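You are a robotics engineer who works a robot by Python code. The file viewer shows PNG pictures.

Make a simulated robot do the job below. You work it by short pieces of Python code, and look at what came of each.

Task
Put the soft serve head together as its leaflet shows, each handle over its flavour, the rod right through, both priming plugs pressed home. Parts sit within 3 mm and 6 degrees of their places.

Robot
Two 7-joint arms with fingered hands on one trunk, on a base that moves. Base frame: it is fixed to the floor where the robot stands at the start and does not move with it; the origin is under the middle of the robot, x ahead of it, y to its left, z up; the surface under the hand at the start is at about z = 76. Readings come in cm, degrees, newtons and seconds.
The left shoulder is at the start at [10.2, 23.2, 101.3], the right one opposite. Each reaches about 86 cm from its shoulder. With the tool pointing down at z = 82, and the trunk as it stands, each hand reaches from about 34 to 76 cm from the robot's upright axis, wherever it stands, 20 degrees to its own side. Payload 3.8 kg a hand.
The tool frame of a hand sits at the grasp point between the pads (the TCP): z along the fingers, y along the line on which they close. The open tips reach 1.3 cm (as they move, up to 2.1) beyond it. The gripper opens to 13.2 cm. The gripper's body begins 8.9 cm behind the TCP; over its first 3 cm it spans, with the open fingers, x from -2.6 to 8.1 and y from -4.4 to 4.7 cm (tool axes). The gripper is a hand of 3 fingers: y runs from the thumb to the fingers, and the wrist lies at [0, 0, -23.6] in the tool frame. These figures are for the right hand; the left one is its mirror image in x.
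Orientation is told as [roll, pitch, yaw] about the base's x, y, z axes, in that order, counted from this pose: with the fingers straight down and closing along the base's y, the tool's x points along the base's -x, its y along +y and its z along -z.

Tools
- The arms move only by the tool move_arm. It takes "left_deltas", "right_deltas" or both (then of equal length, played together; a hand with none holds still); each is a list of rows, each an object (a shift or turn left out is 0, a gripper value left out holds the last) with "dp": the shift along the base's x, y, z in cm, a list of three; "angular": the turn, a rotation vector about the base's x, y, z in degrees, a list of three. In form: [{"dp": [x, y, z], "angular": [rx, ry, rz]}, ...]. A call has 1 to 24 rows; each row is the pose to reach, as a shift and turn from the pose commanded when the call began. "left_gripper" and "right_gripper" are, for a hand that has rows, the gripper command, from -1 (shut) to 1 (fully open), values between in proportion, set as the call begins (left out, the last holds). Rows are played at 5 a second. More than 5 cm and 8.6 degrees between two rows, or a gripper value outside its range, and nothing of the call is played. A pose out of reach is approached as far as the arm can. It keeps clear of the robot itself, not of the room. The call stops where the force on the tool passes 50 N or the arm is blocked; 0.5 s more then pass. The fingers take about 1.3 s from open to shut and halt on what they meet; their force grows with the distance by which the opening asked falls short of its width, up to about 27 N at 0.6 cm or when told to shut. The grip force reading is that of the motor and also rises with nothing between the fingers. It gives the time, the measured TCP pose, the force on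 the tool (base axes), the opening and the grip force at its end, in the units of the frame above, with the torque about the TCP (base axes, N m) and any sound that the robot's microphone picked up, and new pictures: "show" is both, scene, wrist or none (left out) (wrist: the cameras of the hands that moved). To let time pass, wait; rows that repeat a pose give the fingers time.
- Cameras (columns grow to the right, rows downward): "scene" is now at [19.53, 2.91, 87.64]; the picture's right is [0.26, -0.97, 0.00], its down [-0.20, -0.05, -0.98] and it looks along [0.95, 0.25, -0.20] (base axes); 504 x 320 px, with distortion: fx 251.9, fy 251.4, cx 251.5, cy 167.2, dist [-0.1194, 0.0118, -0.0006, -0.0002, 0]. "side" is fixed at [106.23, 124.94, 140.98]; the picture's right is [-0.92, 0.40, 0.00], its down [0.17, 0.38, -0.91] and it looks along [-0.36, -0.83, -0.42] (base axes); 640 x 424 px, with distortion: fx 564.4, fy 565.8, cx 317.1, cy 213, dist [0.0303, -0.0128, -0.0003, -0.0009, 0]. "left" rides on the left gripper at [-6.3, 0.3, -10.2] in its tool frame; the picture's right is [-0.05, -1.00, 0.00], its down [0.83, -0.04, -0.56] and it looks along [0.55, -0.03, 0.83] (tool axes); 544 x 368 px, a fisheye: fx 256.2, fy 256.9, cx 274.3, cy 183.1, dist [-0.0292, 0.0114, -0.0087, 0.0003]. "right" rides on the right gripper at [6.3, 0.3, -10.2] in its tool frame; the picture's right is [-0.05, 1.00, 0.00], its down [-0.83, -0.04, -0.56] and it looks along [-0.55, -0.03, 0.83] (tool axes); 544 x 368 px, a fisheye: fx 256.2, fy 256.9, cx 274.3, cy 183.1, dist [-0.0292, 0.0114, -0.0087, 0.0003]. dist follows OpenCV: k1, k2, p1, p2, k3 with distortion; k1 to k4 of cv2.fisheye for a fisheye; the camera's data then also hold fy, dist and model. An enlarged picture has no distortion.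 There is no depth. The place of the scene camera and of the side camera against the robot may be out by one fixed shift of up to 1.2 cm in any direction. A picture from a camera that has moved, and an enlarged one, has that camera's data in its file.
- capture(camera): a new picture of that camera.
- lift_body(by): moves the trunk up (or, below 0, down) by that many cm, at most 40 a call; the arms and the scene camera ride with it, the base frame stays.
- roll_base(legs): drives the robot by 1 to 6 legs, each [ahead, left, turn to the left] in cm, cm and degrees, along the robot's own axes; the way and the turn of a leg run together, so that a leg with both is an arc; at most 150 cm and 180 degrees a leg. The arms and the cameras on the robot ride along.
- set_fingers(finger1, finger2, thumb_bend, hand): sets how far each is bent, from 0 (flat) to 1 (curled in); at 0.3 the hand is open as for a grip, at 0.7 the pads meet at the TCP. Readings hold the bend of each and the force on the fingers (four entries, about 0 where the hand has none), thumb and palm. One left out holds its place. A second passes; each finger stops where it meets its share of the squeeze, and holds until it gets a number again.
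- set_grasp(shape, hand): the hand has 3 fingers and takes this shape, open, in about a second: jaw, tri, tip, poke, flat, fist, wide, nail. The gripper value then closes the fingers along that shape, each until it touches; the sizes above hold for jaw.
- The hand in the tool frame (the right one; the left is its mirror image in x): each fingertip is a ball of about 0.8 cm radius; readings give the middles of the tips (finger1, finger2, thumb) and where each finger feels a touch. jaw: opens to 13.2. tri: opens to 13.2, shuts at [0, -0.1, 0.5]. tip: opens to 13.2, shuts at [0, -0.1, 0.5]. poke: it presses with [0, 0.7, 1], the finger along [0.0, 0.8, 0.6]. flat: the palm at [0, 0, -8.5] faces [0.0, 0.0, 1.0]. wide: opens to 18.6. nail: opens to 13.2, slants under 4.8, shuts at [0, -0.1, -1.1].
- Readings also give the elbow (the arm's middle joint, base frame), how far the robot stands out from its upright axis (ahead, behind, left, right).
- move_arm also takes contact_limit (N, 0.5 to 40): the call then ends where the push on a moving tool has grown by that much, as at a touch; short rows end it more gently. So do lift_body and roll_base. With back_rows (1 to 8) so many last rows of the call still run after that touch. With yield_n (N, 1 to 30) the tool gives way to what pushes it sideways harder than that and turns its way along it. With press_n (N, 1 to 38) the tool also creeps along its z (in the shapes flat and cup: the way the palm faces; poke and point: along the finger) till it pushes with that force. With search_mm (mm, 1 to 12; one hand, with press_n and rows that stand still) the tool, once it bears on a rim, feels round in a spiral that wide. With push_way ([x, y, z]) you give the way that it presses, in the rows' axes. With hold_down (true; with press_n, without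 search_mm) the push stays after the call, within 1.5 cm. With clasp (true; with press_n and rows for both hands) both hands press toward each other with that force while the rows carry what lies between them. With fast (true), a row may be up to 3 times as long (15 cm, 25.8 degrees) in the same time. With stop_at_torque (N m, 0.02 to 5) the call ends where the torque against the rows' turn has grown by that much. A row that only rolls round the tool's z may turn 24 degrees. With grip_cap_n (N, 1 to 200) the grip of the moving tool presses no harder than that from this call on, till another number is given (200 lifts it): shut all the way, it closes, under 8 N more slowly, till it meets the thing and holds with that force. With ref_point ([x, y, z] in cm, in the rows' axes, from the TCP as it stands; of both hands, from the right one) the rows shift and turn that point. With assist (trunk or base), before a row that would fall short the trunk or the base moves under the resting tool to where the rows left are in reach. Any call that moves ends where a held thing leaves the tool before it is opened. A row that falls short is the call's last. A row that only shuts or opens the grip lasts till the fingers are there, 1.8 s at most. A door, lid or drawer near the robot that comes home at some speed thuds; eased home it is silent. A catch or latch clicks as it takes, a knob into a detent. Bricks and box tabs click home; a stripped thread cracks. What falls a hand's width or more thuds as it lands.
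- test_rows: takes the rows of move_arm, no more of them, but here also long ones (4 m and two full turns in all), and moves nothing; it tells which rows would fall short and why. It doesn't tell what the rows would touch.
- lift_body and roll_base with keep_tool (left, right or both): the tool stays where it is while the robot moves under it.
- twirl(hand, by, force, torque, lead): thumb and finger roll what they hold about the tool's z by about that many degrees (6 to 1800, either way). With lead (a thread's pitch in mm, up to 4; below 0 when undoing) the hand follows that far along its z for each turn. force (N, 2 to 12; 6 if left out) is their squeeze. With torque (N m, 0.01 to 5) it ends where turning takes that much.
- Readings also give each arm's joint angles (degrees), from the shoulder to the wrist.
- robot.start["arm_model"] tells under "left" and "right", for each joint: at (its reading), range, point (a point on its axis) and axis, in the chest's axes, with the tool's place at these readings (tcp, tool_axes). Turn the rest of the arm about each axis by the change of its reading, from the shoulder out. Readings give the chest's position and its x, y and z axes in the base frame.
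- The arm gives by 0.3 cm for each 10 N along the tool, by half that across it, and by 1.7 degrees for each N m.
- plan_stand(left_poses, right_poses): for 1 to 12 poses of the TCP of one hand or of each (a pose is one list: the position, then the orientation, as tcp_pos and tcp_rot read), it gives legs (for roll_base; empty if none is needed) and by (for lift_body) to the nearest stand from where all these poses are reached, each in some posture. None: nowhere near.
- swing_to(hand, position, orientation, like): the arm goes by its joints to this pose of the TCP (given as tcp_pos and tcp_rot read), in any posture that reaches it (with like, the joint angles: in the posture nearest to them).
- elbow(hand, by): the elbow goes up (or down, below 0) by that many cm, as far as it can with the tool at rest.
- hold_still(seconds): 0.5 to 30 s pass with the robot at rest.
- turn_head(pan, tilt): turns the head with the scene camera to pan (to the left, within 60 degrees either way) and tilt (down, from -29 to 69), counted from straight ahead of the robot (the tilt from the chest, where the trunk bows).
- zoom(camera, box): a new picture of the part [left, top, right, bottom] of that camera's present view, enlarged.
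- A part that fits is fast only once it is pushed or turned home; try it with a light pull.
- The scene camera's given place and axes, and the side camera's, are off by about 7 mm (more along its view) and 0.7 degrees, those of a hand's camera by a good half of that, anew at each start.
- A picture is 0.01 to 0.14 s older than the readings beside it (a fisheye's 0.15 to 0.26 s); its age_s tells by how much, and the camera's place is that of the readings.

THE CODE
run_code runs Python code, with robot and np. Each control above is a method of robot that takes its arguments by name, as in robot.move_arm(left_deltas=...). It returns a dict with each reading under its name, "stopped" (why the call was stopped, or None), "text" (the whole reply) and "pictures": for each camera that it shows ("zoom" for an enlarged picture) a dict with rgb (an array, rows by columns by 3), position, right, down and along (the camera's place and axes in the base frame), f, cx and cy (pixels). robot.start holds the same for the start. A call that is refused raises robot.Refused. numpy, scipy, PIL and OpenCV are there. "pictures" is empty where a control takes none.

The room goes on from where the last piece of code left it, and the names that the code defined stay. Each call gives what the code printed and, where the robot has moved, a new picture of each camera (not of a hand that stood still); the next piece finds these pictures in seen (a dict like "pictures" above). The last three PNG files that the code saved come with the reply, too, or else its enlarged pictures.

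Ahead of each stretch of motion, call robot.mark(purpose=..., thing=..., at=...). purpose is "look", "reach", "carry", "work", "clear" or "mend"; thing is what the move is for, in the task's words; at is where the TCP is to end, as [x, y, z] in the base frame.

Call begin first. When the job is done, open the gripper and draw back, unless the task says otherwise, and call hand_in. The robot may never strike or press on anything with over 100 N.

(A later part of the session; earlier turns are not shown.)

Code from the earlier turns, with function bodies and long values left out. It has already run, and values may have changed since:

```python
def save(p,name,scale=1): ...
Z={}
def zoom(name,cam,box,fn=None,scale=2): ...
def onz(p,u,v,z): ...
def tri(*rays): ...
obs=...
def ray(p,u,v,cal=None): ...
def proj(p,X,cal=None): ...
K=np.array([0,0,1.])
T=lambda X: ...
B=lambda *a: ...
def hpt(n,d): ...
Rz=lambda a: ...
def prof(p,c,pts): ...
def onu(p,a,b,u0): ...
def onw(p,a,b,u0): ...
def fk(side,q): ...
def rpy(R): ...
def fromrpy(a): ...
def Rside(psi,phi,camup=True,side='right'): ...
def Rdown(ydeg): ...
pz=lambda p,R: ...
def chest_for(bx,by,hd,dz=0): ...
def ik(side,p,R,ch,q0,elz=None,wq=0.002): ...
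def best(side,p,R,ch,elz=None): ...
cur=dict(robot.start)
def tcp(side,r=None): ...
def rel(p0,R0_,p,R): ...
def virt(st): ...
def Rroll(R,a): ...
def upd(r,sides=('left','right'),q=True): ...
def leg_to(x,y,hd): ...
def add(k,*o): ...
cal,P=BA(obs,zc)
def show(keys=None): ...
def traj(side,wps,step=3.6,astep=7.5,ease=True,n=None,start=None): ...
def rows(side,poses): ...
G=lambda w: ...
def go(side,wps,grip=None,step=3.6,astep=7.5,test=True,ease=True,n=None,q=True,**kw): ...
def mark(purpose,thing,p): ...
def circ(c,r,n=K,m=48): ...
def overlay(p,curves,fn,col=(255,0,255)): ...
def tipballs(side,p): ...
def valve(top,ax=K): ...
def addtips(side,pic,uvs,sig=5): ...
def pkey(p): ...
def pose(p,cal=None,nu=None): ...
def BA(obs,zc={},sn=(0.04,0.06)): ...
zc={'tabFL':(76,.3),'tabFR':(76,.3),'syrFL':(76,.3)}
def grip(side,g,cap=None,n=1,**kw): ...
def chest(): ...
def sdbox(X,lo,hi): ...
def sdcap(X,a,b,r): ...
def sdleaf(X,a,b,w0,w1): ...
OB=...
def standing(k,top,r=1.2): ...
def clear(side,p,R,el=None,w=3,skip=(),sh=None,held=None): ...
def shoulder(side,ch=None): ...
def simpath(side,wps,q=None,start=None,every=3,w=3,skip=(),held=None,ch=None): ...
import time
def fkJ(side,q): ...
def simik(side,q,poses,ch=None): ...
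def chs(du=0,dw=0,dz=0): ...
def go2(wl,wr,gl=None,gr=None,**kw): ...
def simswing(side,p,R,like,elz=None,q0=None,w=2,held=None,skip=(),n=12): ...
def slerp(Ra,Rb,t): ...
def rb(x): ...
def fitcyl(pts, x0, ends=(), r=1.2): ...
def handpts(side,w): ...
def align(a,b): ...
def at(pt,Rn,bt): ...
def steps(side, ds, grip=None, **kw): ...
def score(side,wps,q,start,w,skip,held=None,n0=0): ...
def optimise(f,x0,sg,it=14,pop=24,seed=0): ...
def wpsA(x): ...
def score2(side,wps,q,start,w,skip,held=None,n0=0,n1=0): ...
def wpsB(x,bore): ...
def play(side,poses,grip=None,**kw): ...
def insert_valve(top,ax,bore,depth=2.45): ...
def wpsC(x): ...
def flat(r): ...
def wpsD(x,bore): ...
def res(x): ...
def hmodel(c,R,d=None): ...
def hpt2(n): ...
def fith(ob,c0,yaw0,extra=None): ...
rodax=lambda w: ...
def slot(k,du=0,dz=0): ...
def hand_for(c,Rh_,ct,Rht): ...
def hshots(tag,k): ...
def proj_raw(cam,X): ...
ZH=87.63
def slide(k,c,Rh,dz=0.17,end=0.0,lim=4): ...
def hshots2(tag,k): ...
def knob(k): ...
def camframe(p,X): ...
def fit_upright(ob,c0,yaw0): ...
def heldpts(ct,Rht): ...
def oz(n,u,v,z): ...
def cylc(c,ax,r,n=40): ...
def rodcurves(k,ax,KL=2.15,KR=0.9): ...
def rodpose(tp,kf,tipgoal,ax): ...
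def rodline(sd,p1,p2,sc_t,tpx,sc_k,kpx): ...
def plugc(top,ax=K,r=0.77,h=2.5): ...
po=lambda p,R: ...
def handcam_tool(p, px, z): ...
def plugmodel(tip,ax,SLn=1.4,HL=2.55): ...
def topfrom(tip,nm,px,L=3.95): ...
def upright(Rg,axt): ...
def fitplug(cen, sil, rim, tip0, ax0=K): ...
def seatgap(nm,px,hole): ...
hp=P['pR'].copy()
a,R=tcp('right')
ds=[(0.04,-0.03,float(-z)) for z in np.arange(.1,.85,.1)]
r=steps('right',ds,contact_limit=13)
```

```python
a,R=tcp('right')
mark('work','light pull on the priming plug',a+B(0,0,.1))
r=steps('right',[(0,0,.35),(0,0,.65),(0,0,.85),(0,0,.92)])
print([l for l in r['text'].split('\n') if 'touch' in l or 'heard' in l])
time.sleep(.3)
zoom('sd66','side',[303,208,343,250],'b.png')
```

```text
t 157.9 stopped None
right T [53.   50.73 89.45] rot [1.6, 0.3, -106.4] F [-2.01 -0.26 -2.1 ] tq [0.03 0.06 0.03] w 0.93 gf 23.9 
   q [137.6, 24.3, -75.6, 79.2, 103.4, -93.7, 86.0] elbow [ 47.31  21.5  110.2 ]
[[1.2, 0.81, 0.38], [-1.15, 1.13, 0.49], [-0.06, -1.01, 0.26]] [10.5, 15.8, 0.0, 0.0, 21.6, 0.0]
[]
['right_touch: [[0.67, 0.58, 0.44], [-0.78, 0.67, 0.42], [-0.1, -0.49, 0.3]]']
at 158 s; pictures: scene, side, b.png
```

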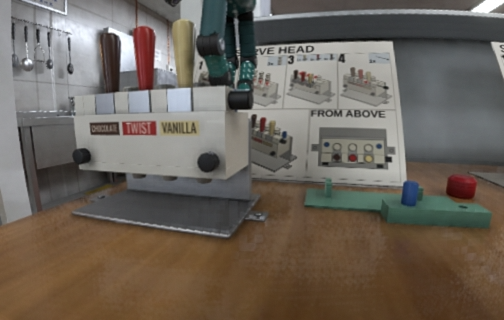

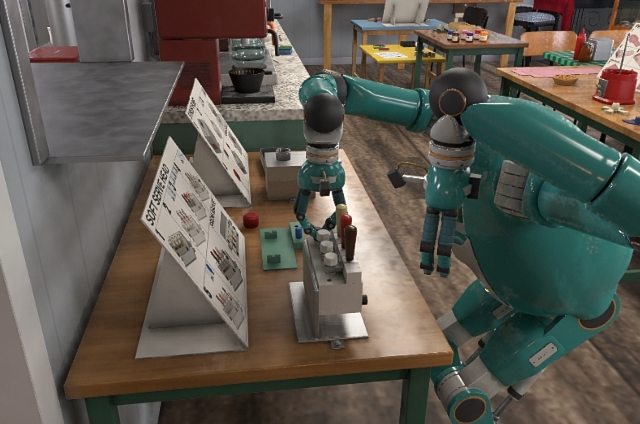

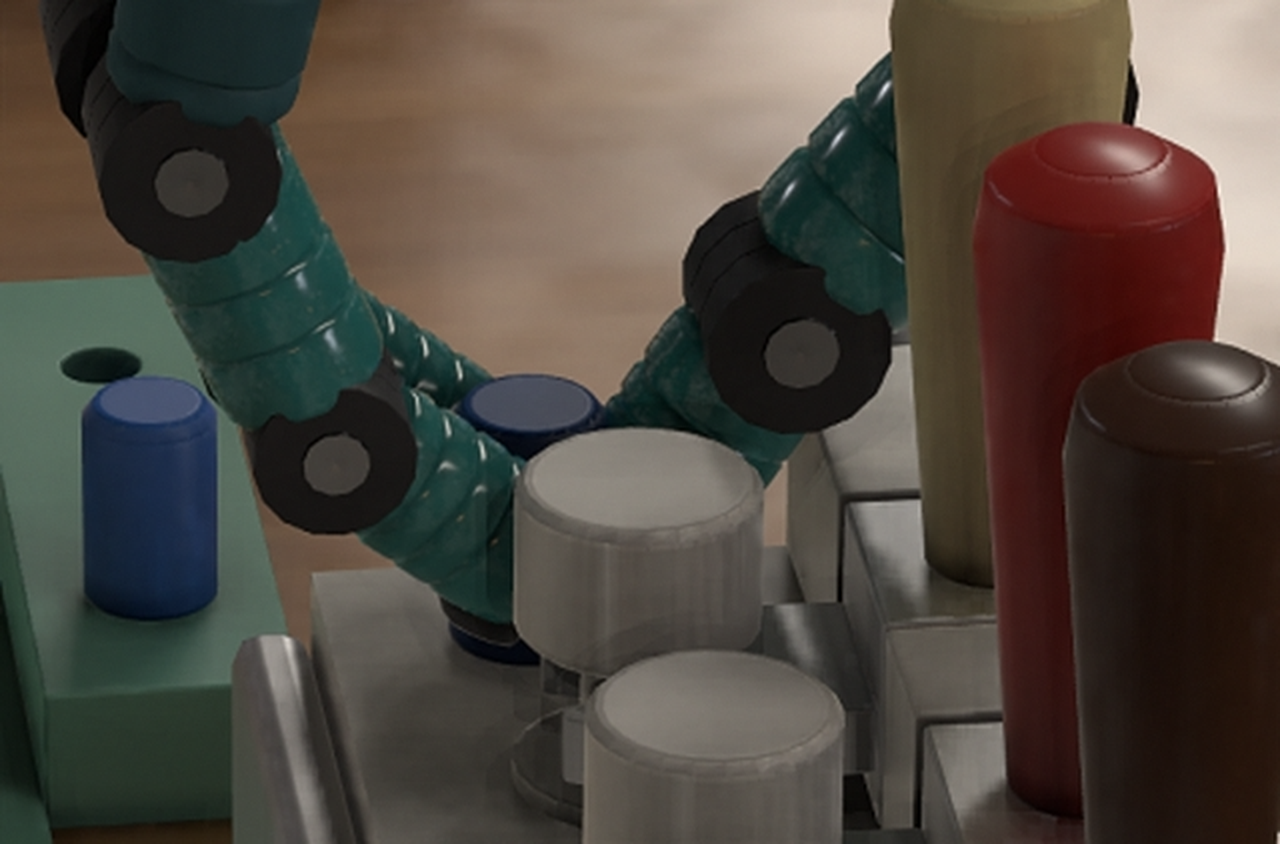

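```python
Rg=Rdown(-0.4)
OB['pR']=lambda X,c=T(P['pR']):sdcap(X,(c[0],c[1],88),(c[0],c[1],89.4),.8)
al,Rl=tcp('left')
wl=[(B(41,62,97),Rdown(42)),(B(44.5,44,94),Rdown(18)),(B(52.5,32.5,87.5),Rg),(B(54.85,30.7,83.4),Rg)]
q,st=simpath('left',wl,every=2,w=3.3)
q,st=simpath('left',[(B(54.85,30.7,80),Rg)],q=q,start=st,every=2,w=2.2)
q,st=simpath('left',[(B(54.9,30.7,84),Rg),(B(57.5,40,92.5),Rg),(B(58.5,50,94),Rg),(B(58.5,61,94),Rg),(B(56.5,65.9,93.2),Rg),(B(53.4,66,91.9),Rg),(B(53.35,66,89.6),Rg)],q=q,start=st,every=2,w=.6)
a,R=tcp('right')
wr=[(a+B(.4,0,2.6),R),(B(52,42,94),R),(B(45,22,95),Rdown(25)),(B(40,8,96),Rdown(45))]
print('right');simpath('right',wr,every=3,w=1.6);
```

```text
0 [40. 79. 99.] [133. 121. -66. 121. -59. 113. -85.] 0.0 el [ 17.  93. 110.] [('lug4', 15.2), ('kC', 15.9)]
2 [40. 72. 98.] [134. 113. -64. 128. -55. 109. -76.] 0.0 el [ 21.  93. 111.] [('lug4', 10.5), ('kC', 10.7)]
4 [41. 65. 97.] [135. 101. -64. 131. -53. 105. -67.] 0.0 el [ 28.  91. 112.] [('kC', 5.2), ('lug4', 7.8)]
6 [41. 58. 97.] [136.  87. -64. 132. -54. 100. -62.] 0.0 el [ 34.  87. 113.] [('kT', 3.0), ('kC', 3.9)]
8 [43. 52. 96.] [137.  72. -66. 128. -58.  98. -61.] 0.0 el [ 40.  81. 114.] [('kV', 1.6), ('kT', 3.8)]
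10 [44. 45. 94.] [137.  59. -68. 120. -63.  96. -65.] 0.0 el [ 44.  74. 113.] [('lug1', 4.1), ('kV', 4.5)]
12 [47. 39. 92.] [136.  48. -71. 110. -69.  95. -74.] 0.0 el [ 47.  69. 112.] [('lug1', 8.0), ('body', 8.6)]
14 [51. 34. 89.] [134.  38. -74.  97. -75.  94. -87.] 0.0 el [ 48.  64. 110.] [('plugs', 7.3), ('kC', 7.7)]
16 [54. 31. 85.] [130.  32. -77.  88. -80.  91. -95.] 0.0 el [ 49.  60. 107.] [('plugs', 2.9), ('kT', 5.3)]
17 [55. 31. 83.] [130.  31. -78.  86. -81.  90. -96.] 0.0 el [ 49.  60. 106.] [('plugs', 1.8), ('kT', 4.5)]
0 [55. 31. 82.] [129.  30. -78.  86. -82.  89. -96.] 0.0 el [ 49.  60. 106.] [('plugs', 0.6), ('kT', 3.9)]
1 [55. 31. 81.] [127.  30. -79.  87. -83.  88. -96.] 0.0 el [ 49.  60. 105.] [('plugs', -0.6), ('kT', 3.1)]
2 [55. 31. 80.] [127.  30. -79.  87. -84.  87. -96.] 0.0 el [ 49.  60. 105.] [('plugs', -0.6), ('table', 2.6)]
0 [55. 31. 82.] [128.  30. -78.  87. -82.  89. -96.] 0.0 el [ 49.  60. 106.] [('plugs', 0.1), ('kT', 3.7)]
2 [56. 33. 88.] [133.  34. -75.  86. -77.  94. -99.] 0.0 el [ 49.  62. 109.] [('plugs', 6.3), ('kC', 6.8)]
4 [57. 38. 92.] [ 134.   43.  -73.   88.  -75.   98. -103.] 0.0 el [ 48.  66. 110.] [('prop', 7.5), ('kC', 8.5)]
6 [58. 45. 94.] [ 133.   52.  -71.   92.  -73.  101. -108.] 0.0 el [ 46.  71. 111.] [('body', 6.1), ('pR', 6.2)]
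8 [59. 51. 94.] [ 131.   62.  -70.   96.  -73.  102. -114.] 0.0 el [ 44.  77. 111.] [('kV', 3.8), ('vV', 4.1)]
10 [59. 58. 94.] [ 128.   72.  -69.   99.  -73.  103. -121.] 0.0 el [ 41.  81. 110.] [('kT', 3.3), ('vT', 3.6)]
12 [58. 65. 94.] [ 125.   82.  -69.  102.  -73.  103. -129.] 0.0 el [ 37.  85. 110.] [('kC', 2.6), ('vC', 3.0)]
14 [53. 66. 91.] [ 122.   90.  -69.  113.  -71.   98. -126.] 0.0 el [ 34.  88. 109.] [('vC', 0.4), ('lug4', 0.8)]
15 [53. 66. 90.] [ 121.   90.  -69.  115.  -72.   97. -126.] 0.0 el [ 34.  88. 109.] [('lug4', -0.1), ('vC', 0.4)]
right
0 [53. 51. 91.] [139.  24. -75.  77. 105. -95.  85.] 0.0 el [ 47.  21. 111.] [('lug1', 0.5), ('pR', 0.7)]
3 [52. 42. 94.] [138.  41. -71.  95. 108. -98.  87.] 0.0 el [ 47.  12. 112.] [('lug1', 7.1), ('pR', 7.3)]
6 [49. 32. 95.] [ 134.   58.  -66.  113.  113. -100.   75.] 0.0 el [ 45.   3. 112.] [('plugs', 13.2), ('spout', 15.5)]
9 [45. 22. 95.] [ 129.   77.  -60.  126.  119. -102.   58.] 0.0 el [ 39.  -6. 111.] [('plugs', 14.8), ('plung', 14.9)]
12 [41. 12. 96.] [ 123.   99.  -53.  132.  124. -104.   28.] 0.0 el [ 28. -14. 111.] [('pump', 11.6), ('spout', 12.8)]
14 [40.  8. 96.] [ 121.  109.  -53.  132.  125. -104.   14.] 0.0 el [ 23. -15. 111.] [('spout', 9.8), ('pump', 10.5)]
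at 158 s; pictures: none, as the robot has not moved
```

```python
a,R=tcp('right');Rg=Rdown(-0.4)
mark('clear','priming plug',a+B(.35,-.2,2.6))
r=steps('right',[(.1,0,.03),(.25,0,.3),(.32,0,.9),(.35,-.05,1.8),(.35,-.2,2.6)],grip=G(1.5))
pg=P['plL']+B(-0.4,0.05,0);pg[2]=80.15
mark('reach','second priming plug',pg)
a,R=tcp('right')
wps=[(a+B(.4,-4,.2),R),(B(54.7,33.5,86.5),Rg),(pg+[0,0,3.2],Rg)]
r=go('right',wps,grip=G(2.2),step=3.2)
time.sleep(.35)
zoom('r67','right',[210,60,350,200],'a.png')
zoom('sd67','side',[277,198,347,250],'b.png')
zoom('sc67','scene',[370,130,460,215],'c.png')
print(cur['right_fingertips'])
```

```text
t 159.4 stopped None
right T [53.64 50.57 92.15] rot [1.7, 0.4, -106.5] F [-0.38 -0.11 -0.9 ] tq [ 0.03 -0.    0.01] w 1.39 gf 0.0 
   q [139.6, 24.5, -74.0, 76.6, 104.6, -96.3, 84.3] elbow [ 46.93  21.09 111.27]
[[1.19, 1.37, 0.51], [-1.23, 1.43, 0.54], [0.02, -1.48, 0.43]] [0.1, 0.1, 0.1, 0.0, 0.0, 0.0]
[]
t 161.6 stopped None
right T [54.74 30.64 83.28] rot [-0.1, 0.0, -106.3] F [-0.07  0.6   0.2 ] tq [0.03 0.01 0.  ] w 2.37 gf 0.1 
   q [123.8, 56.9, -76.4, 107.8, 99.9, -89.5, 79.0] elbow [ 45.68   1.89 106.65]
["right joints allow a turn about the tool's z of: [90.0, -250.0]"]
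[[1.18, 1.85, 0.49], [-1.25, 1.94, 0.48], [-0.04, -1.94, 0.39]]
at 162 s; pictures: scene, right, side, a.png, b.png, c.png
```

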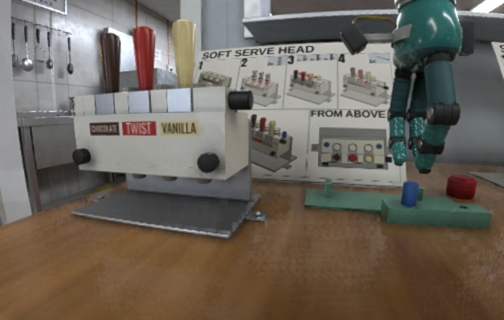

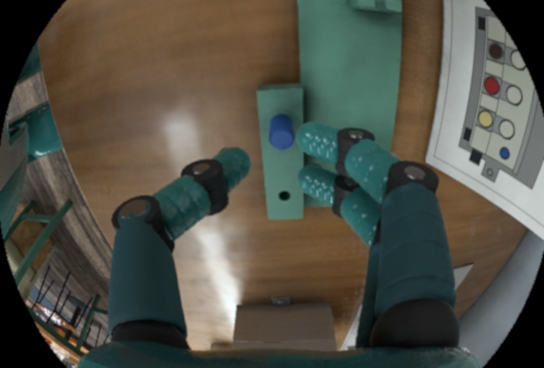

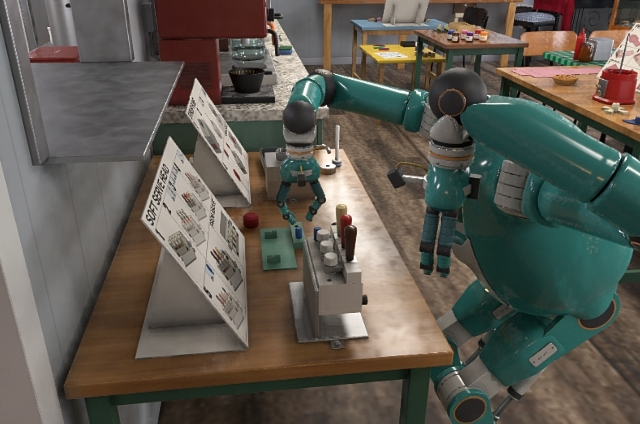

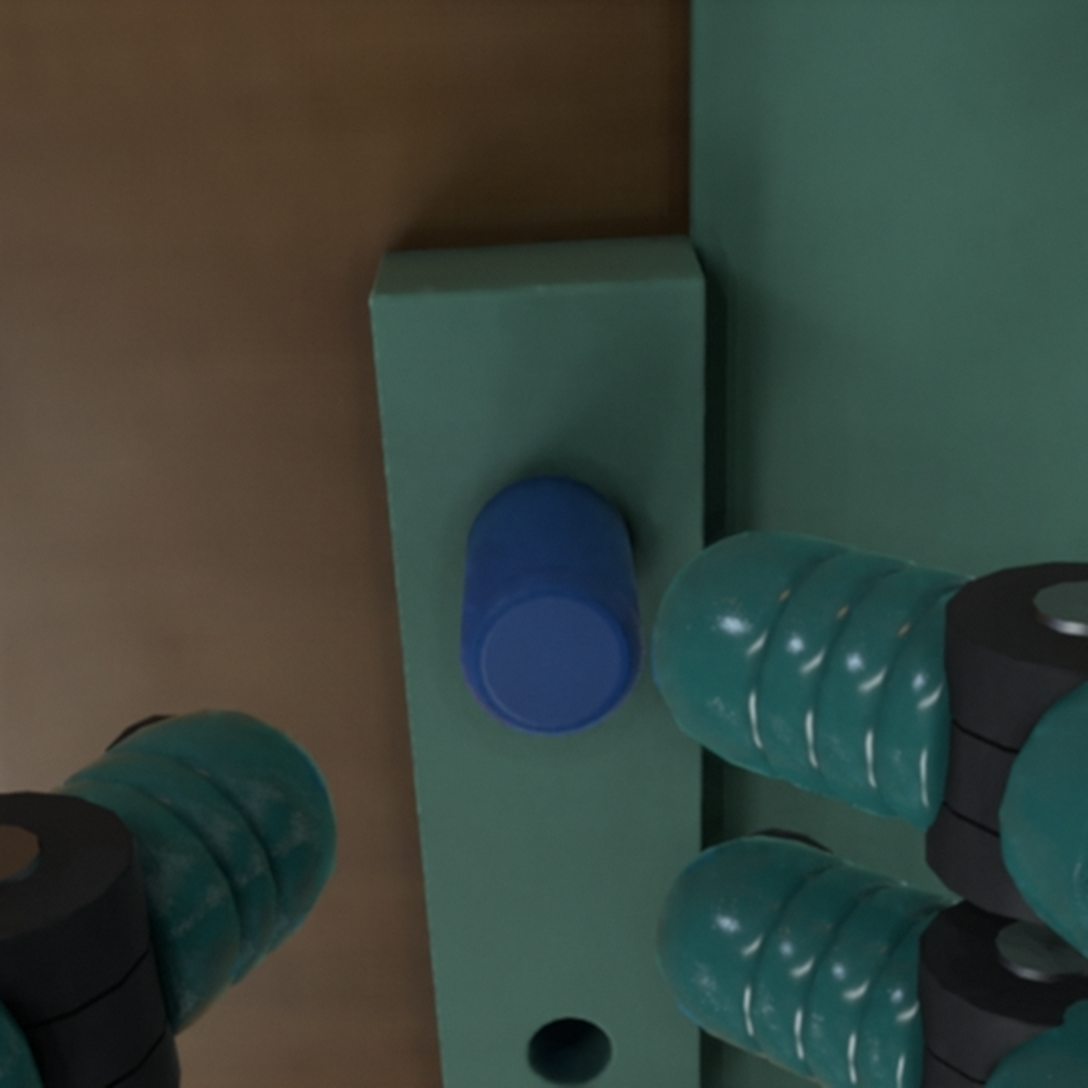

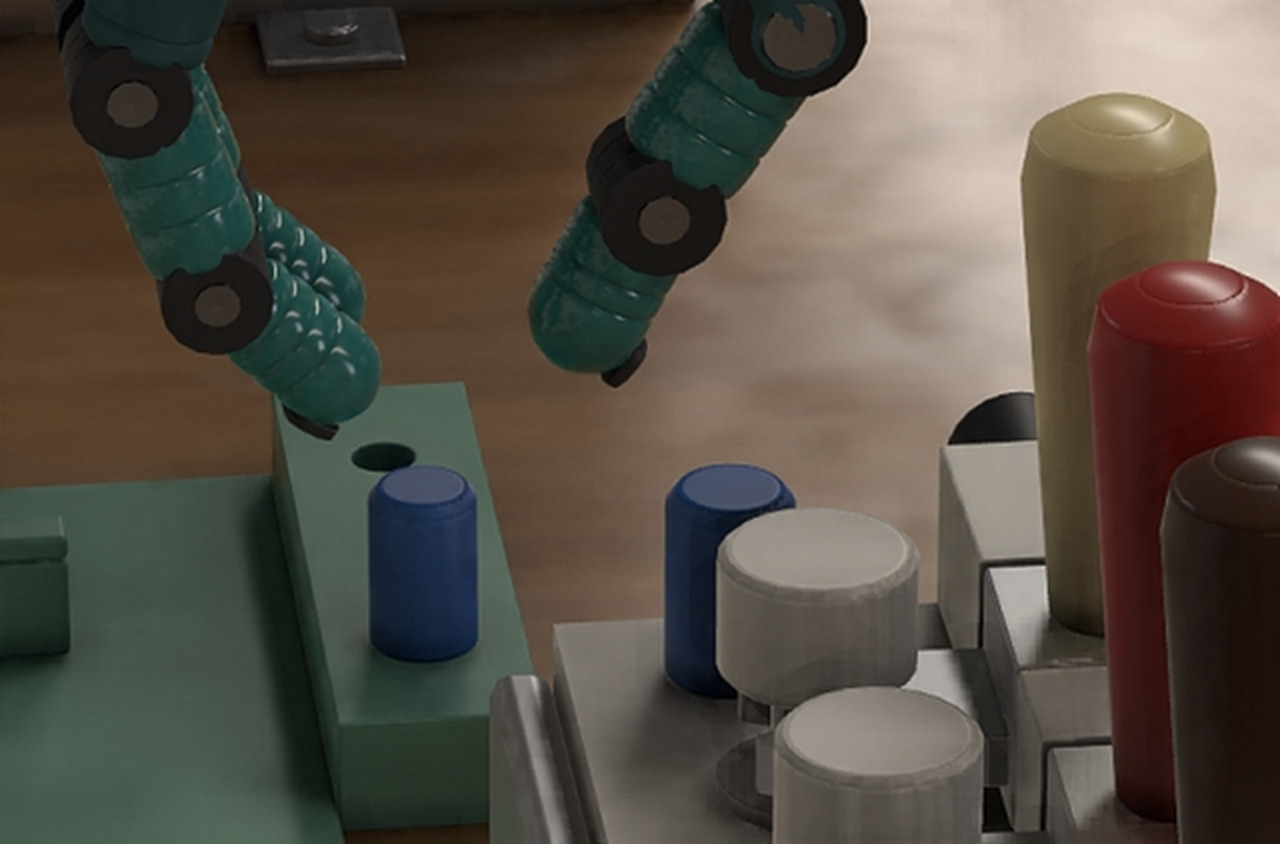

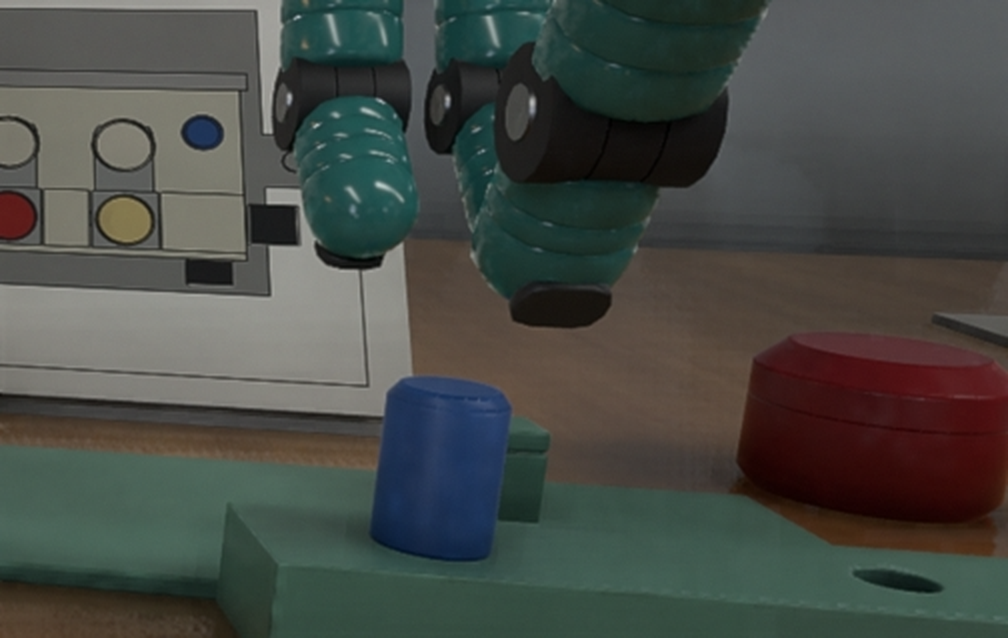

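```python
a,R=tcp('right')
add('plL',('r67',551,662),('sd67',422,485),('sc67',448,389));add('lugTRR',('sd67',941,447))
BA(obs,zc);print(T(P['plL']),'in tool',R.T@(P['plL']-a))
for i,(s1,s2) in[(0,((359,202),(333,375))),(2,((550,238),(582,320)))]:
    X,e=tri(ray(Z['sc67'],*s1),ray(Z['sd67'],*s2));print(i,T(X),e,R.T@(X-a),cur['right_fingertips'][i])
p=Z['r67']
for i,s in enumerate([(777,652),(766,945),(213,835)]):
    X=a+R@np.array(cur['right_fingertips'][i]);o,d=ray(p,*s);Y=o+d*(X[2]+0.1-o[2])/d[2];print(i,R.T@(Y-a),cur['right_fingertips'][i])
print(R.T@(handcam_tool(p,(551,662),80.32)-a))
print('plug 1 top',seatgap('sd67',(730,488),P['pR']))
```

```text
{'scene': array([0.26, 0.93, 0.44, 0.47, 0.41, 0.21]), 'side': array([ 0.28,  0.66,  0.01, -0.44,  0.43, -0.1 ]), 'left': array([ 0.06, -0.46,  0.04,  0.09,  0.04,  0.07]), 'right': array([ 0.19,  0.36, -0.08, -0.16, -0.68, -0.13])} rms 0.55
[55.18 30.65 80.31] in tool [0.01 0.44 2.97]
0 [56.57 31.77 82.86] [0.09, 0.09] [1.14 1.81 0.42] [1.18, 1.85, 0.49]
2 [52.83 30.6  82.95] [0.1, 0.1] [-0.06 -1.92  0.33] [-0.04, -1.94, 0.39]
0 [1.16 1.94 0.39] [1.18, 1.85, 0.49]
1 [-1.16  1.94  0.38] [-1.25, 1.94, 0.48]
2 [ 0.02 -1.99  0.29] [-0.04, -1.94, 0.39]
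[0.01 0.43 2.96]
plug 1 top [53.56 50.56 90.12]
at 162 s; pictures: none, as the robot has not moved
```

```python
pg=a+R@np.array([0,0.12,0]);pg[2]=80.18
mark('reach','second priming plug',pg)
r=go('right',[(pg,R)],step=1.0,contact_limit=4)
time.sleep(.35)
zoom('r68','right',[220,100,330,210],'a.png')
zoom('sd68','side',[277,205,317,240],'b.png')
print(cur['right_fingertips'],cur['right_finger forces'])
```

```text
t 163.3 stopped None
right T [54.84 30.56 80.34] rot [0.0, 0.0, -106.4] F [-0.22  0.04 -0.5 ] tq [ 0.02  0.01 -0.02] w 2.37 gf 0.1 
   q [120.9, 56.2, -77.6, 108.2, 96.7, -87.3, 79.2] elbow [ 46.25   2.06 104.66]
["right joints allow a turn about the tool's z of: [90.0, -250.0]"]
[[1.18, 1.85, 0.49], [-1.25, 1.94, 0.48], [-0.04, -1.94, 0.39]] [0.1, 0.1, 0.0, 0.0, 0.0, 0.0]
at 163 s; pictures: scene, right, side, a.png, b.png
```

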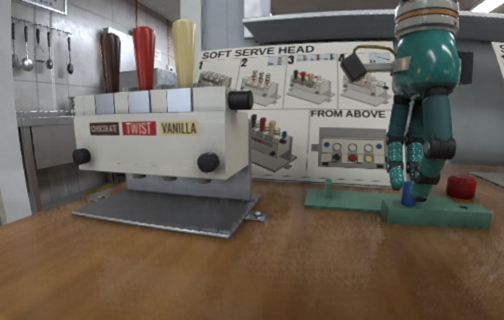

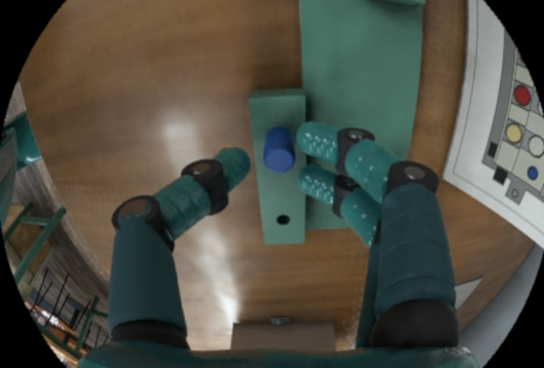

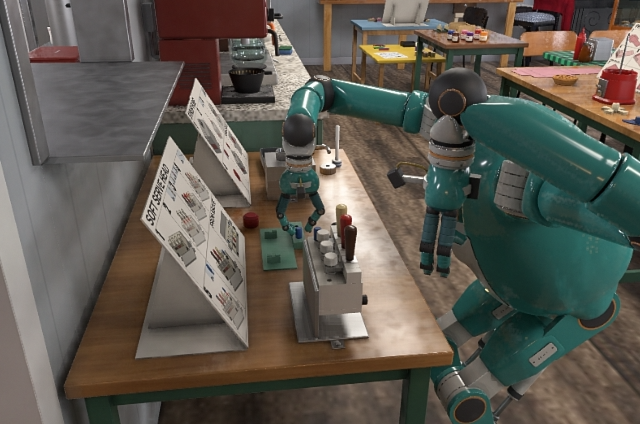

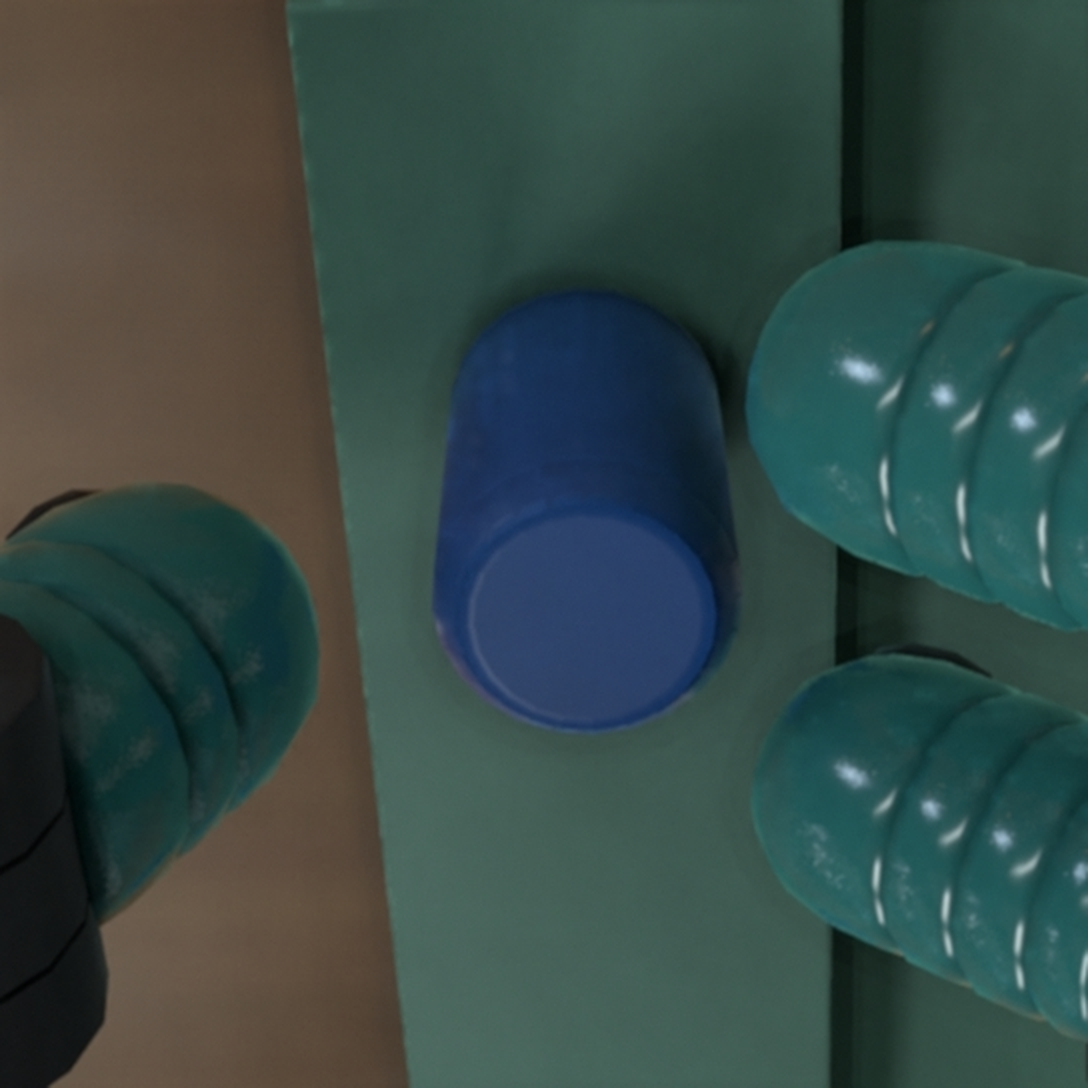

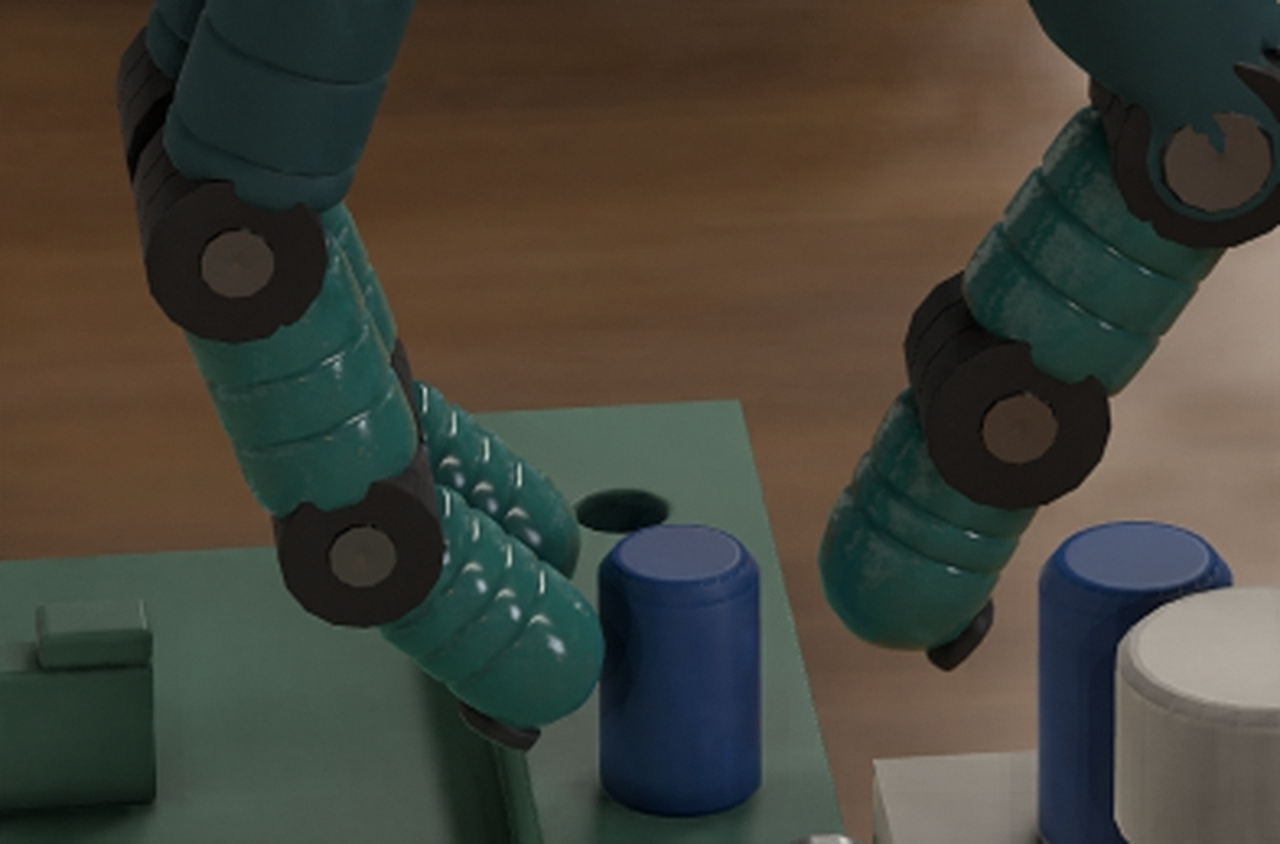

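```python
d=(0.0,0.16,-0.17)
r=steps('right',[d,d,d],grip=G(0.42))
time.sleep(.4)
zoom('r69','right',[220,100,330,210],'a.png')
zoom('sd69','side',[277,205,317,240],'b.png')
```

```text
t 164.3 stopped None
right T [54.79 30.64 80.23] rot [0.0, 0.0, -106.4] F [-0.38  1.35  1.  ] tq [0.   0.   0.04] w 0.95 gf 20.1 
   q [120.7, 56.0, -77.7, 108.2, 96.4, -87.1, 79.4] elbow [ 46.11   2.11 104.86]
[[1.17, 1.24, 0.47], [-1.21, 1.21, 0.42], [0.06, -1.09, 0.24]] [3.3, 2.6, 0.1, 0.1, 5.1, 0.0]
[]
at 164 s; pictures: scene, right, side, a.png, b.png
```

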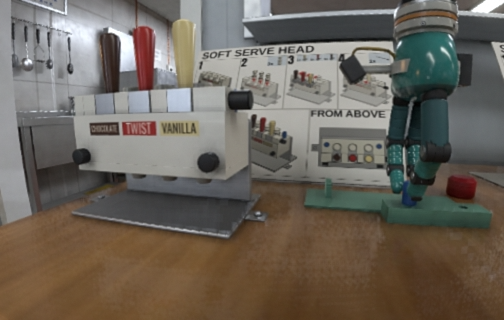

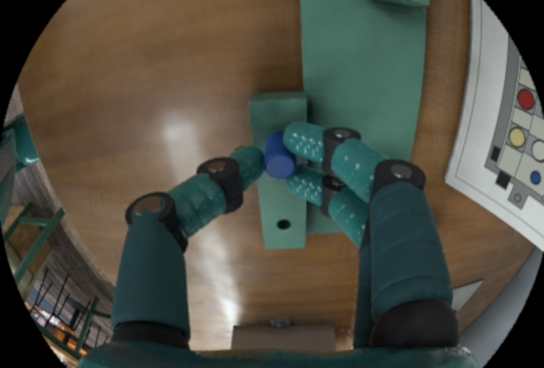

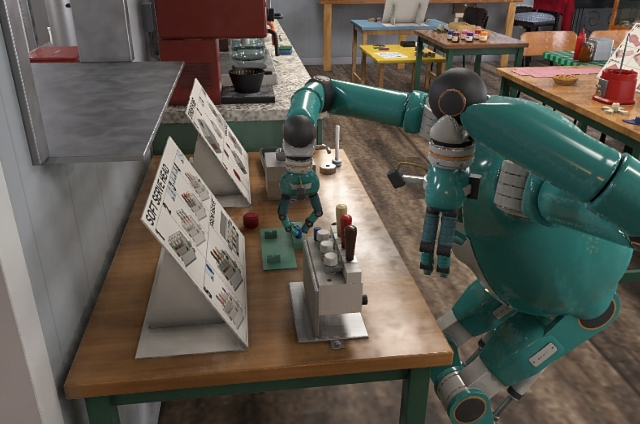

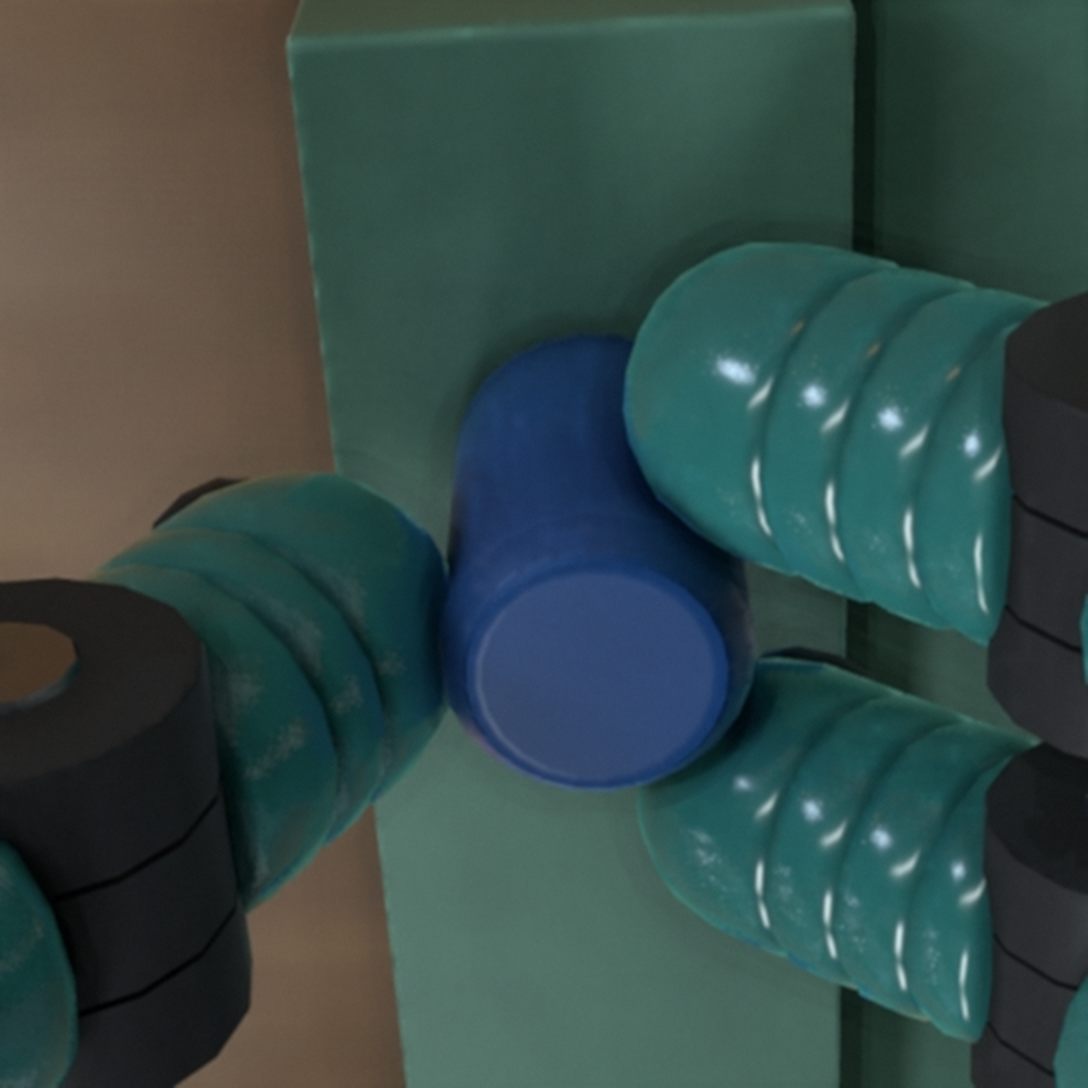

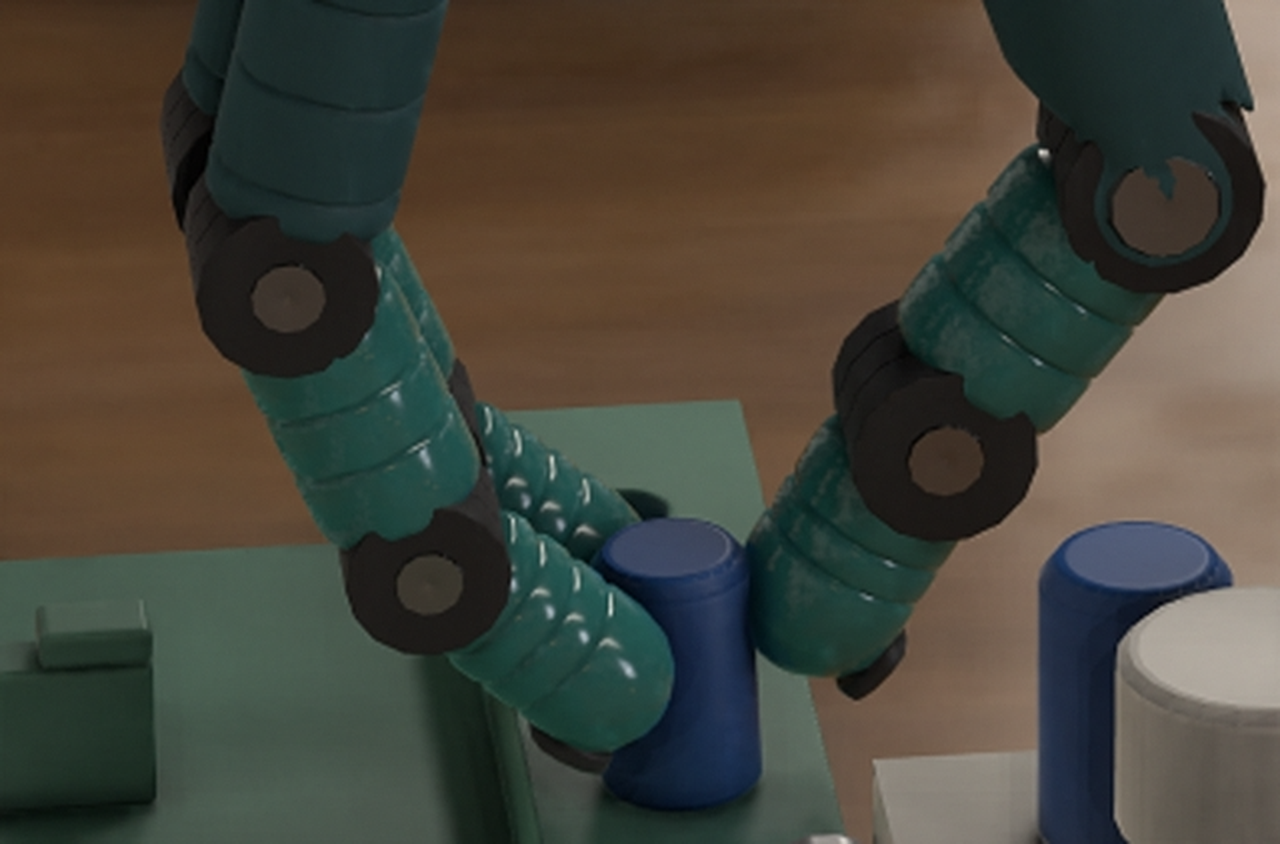

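```python
mark('carry','second priming plug',P['pL']+B(-.3,0,4.3))
r=steps('right',[(0,0,.25),(0,0,.9),(0,0,1.8),(0,0,2.7),(0,0,3.2)])
time.sleep(.35)
zoom('r70','right',[220,100,330,210],'a.png')
zoom('sd70','side',[277,203,317,238],'b.png')
zoom('sc70','scene',[375,145,450,205],'c.png')
```

```text
t 165.7 stopped None
right T [54.81 30.72 83.31] rot [0.0, 0.0, -106.4] F [ 0.34 -0.11  0.5 ] tq [ 0.04 -0.03 -0.01] w 0.89 gf 15.5 
   q [124.1, 56.8, -76.8, 107.6, 100.0, -89.3, 78.8] elbow [ 45.9    2.39 106.96]
[[1.17, 1.14, 0.47], [-1.2, 1.12, 0.41], [0.01, -1.01, 0.31]] [7.2, 6.5, 0.0, 0.0, 12.7, 0.0]
[]
at 166 s; pictures: scene, right, side, a.png, b.png, c.png
```

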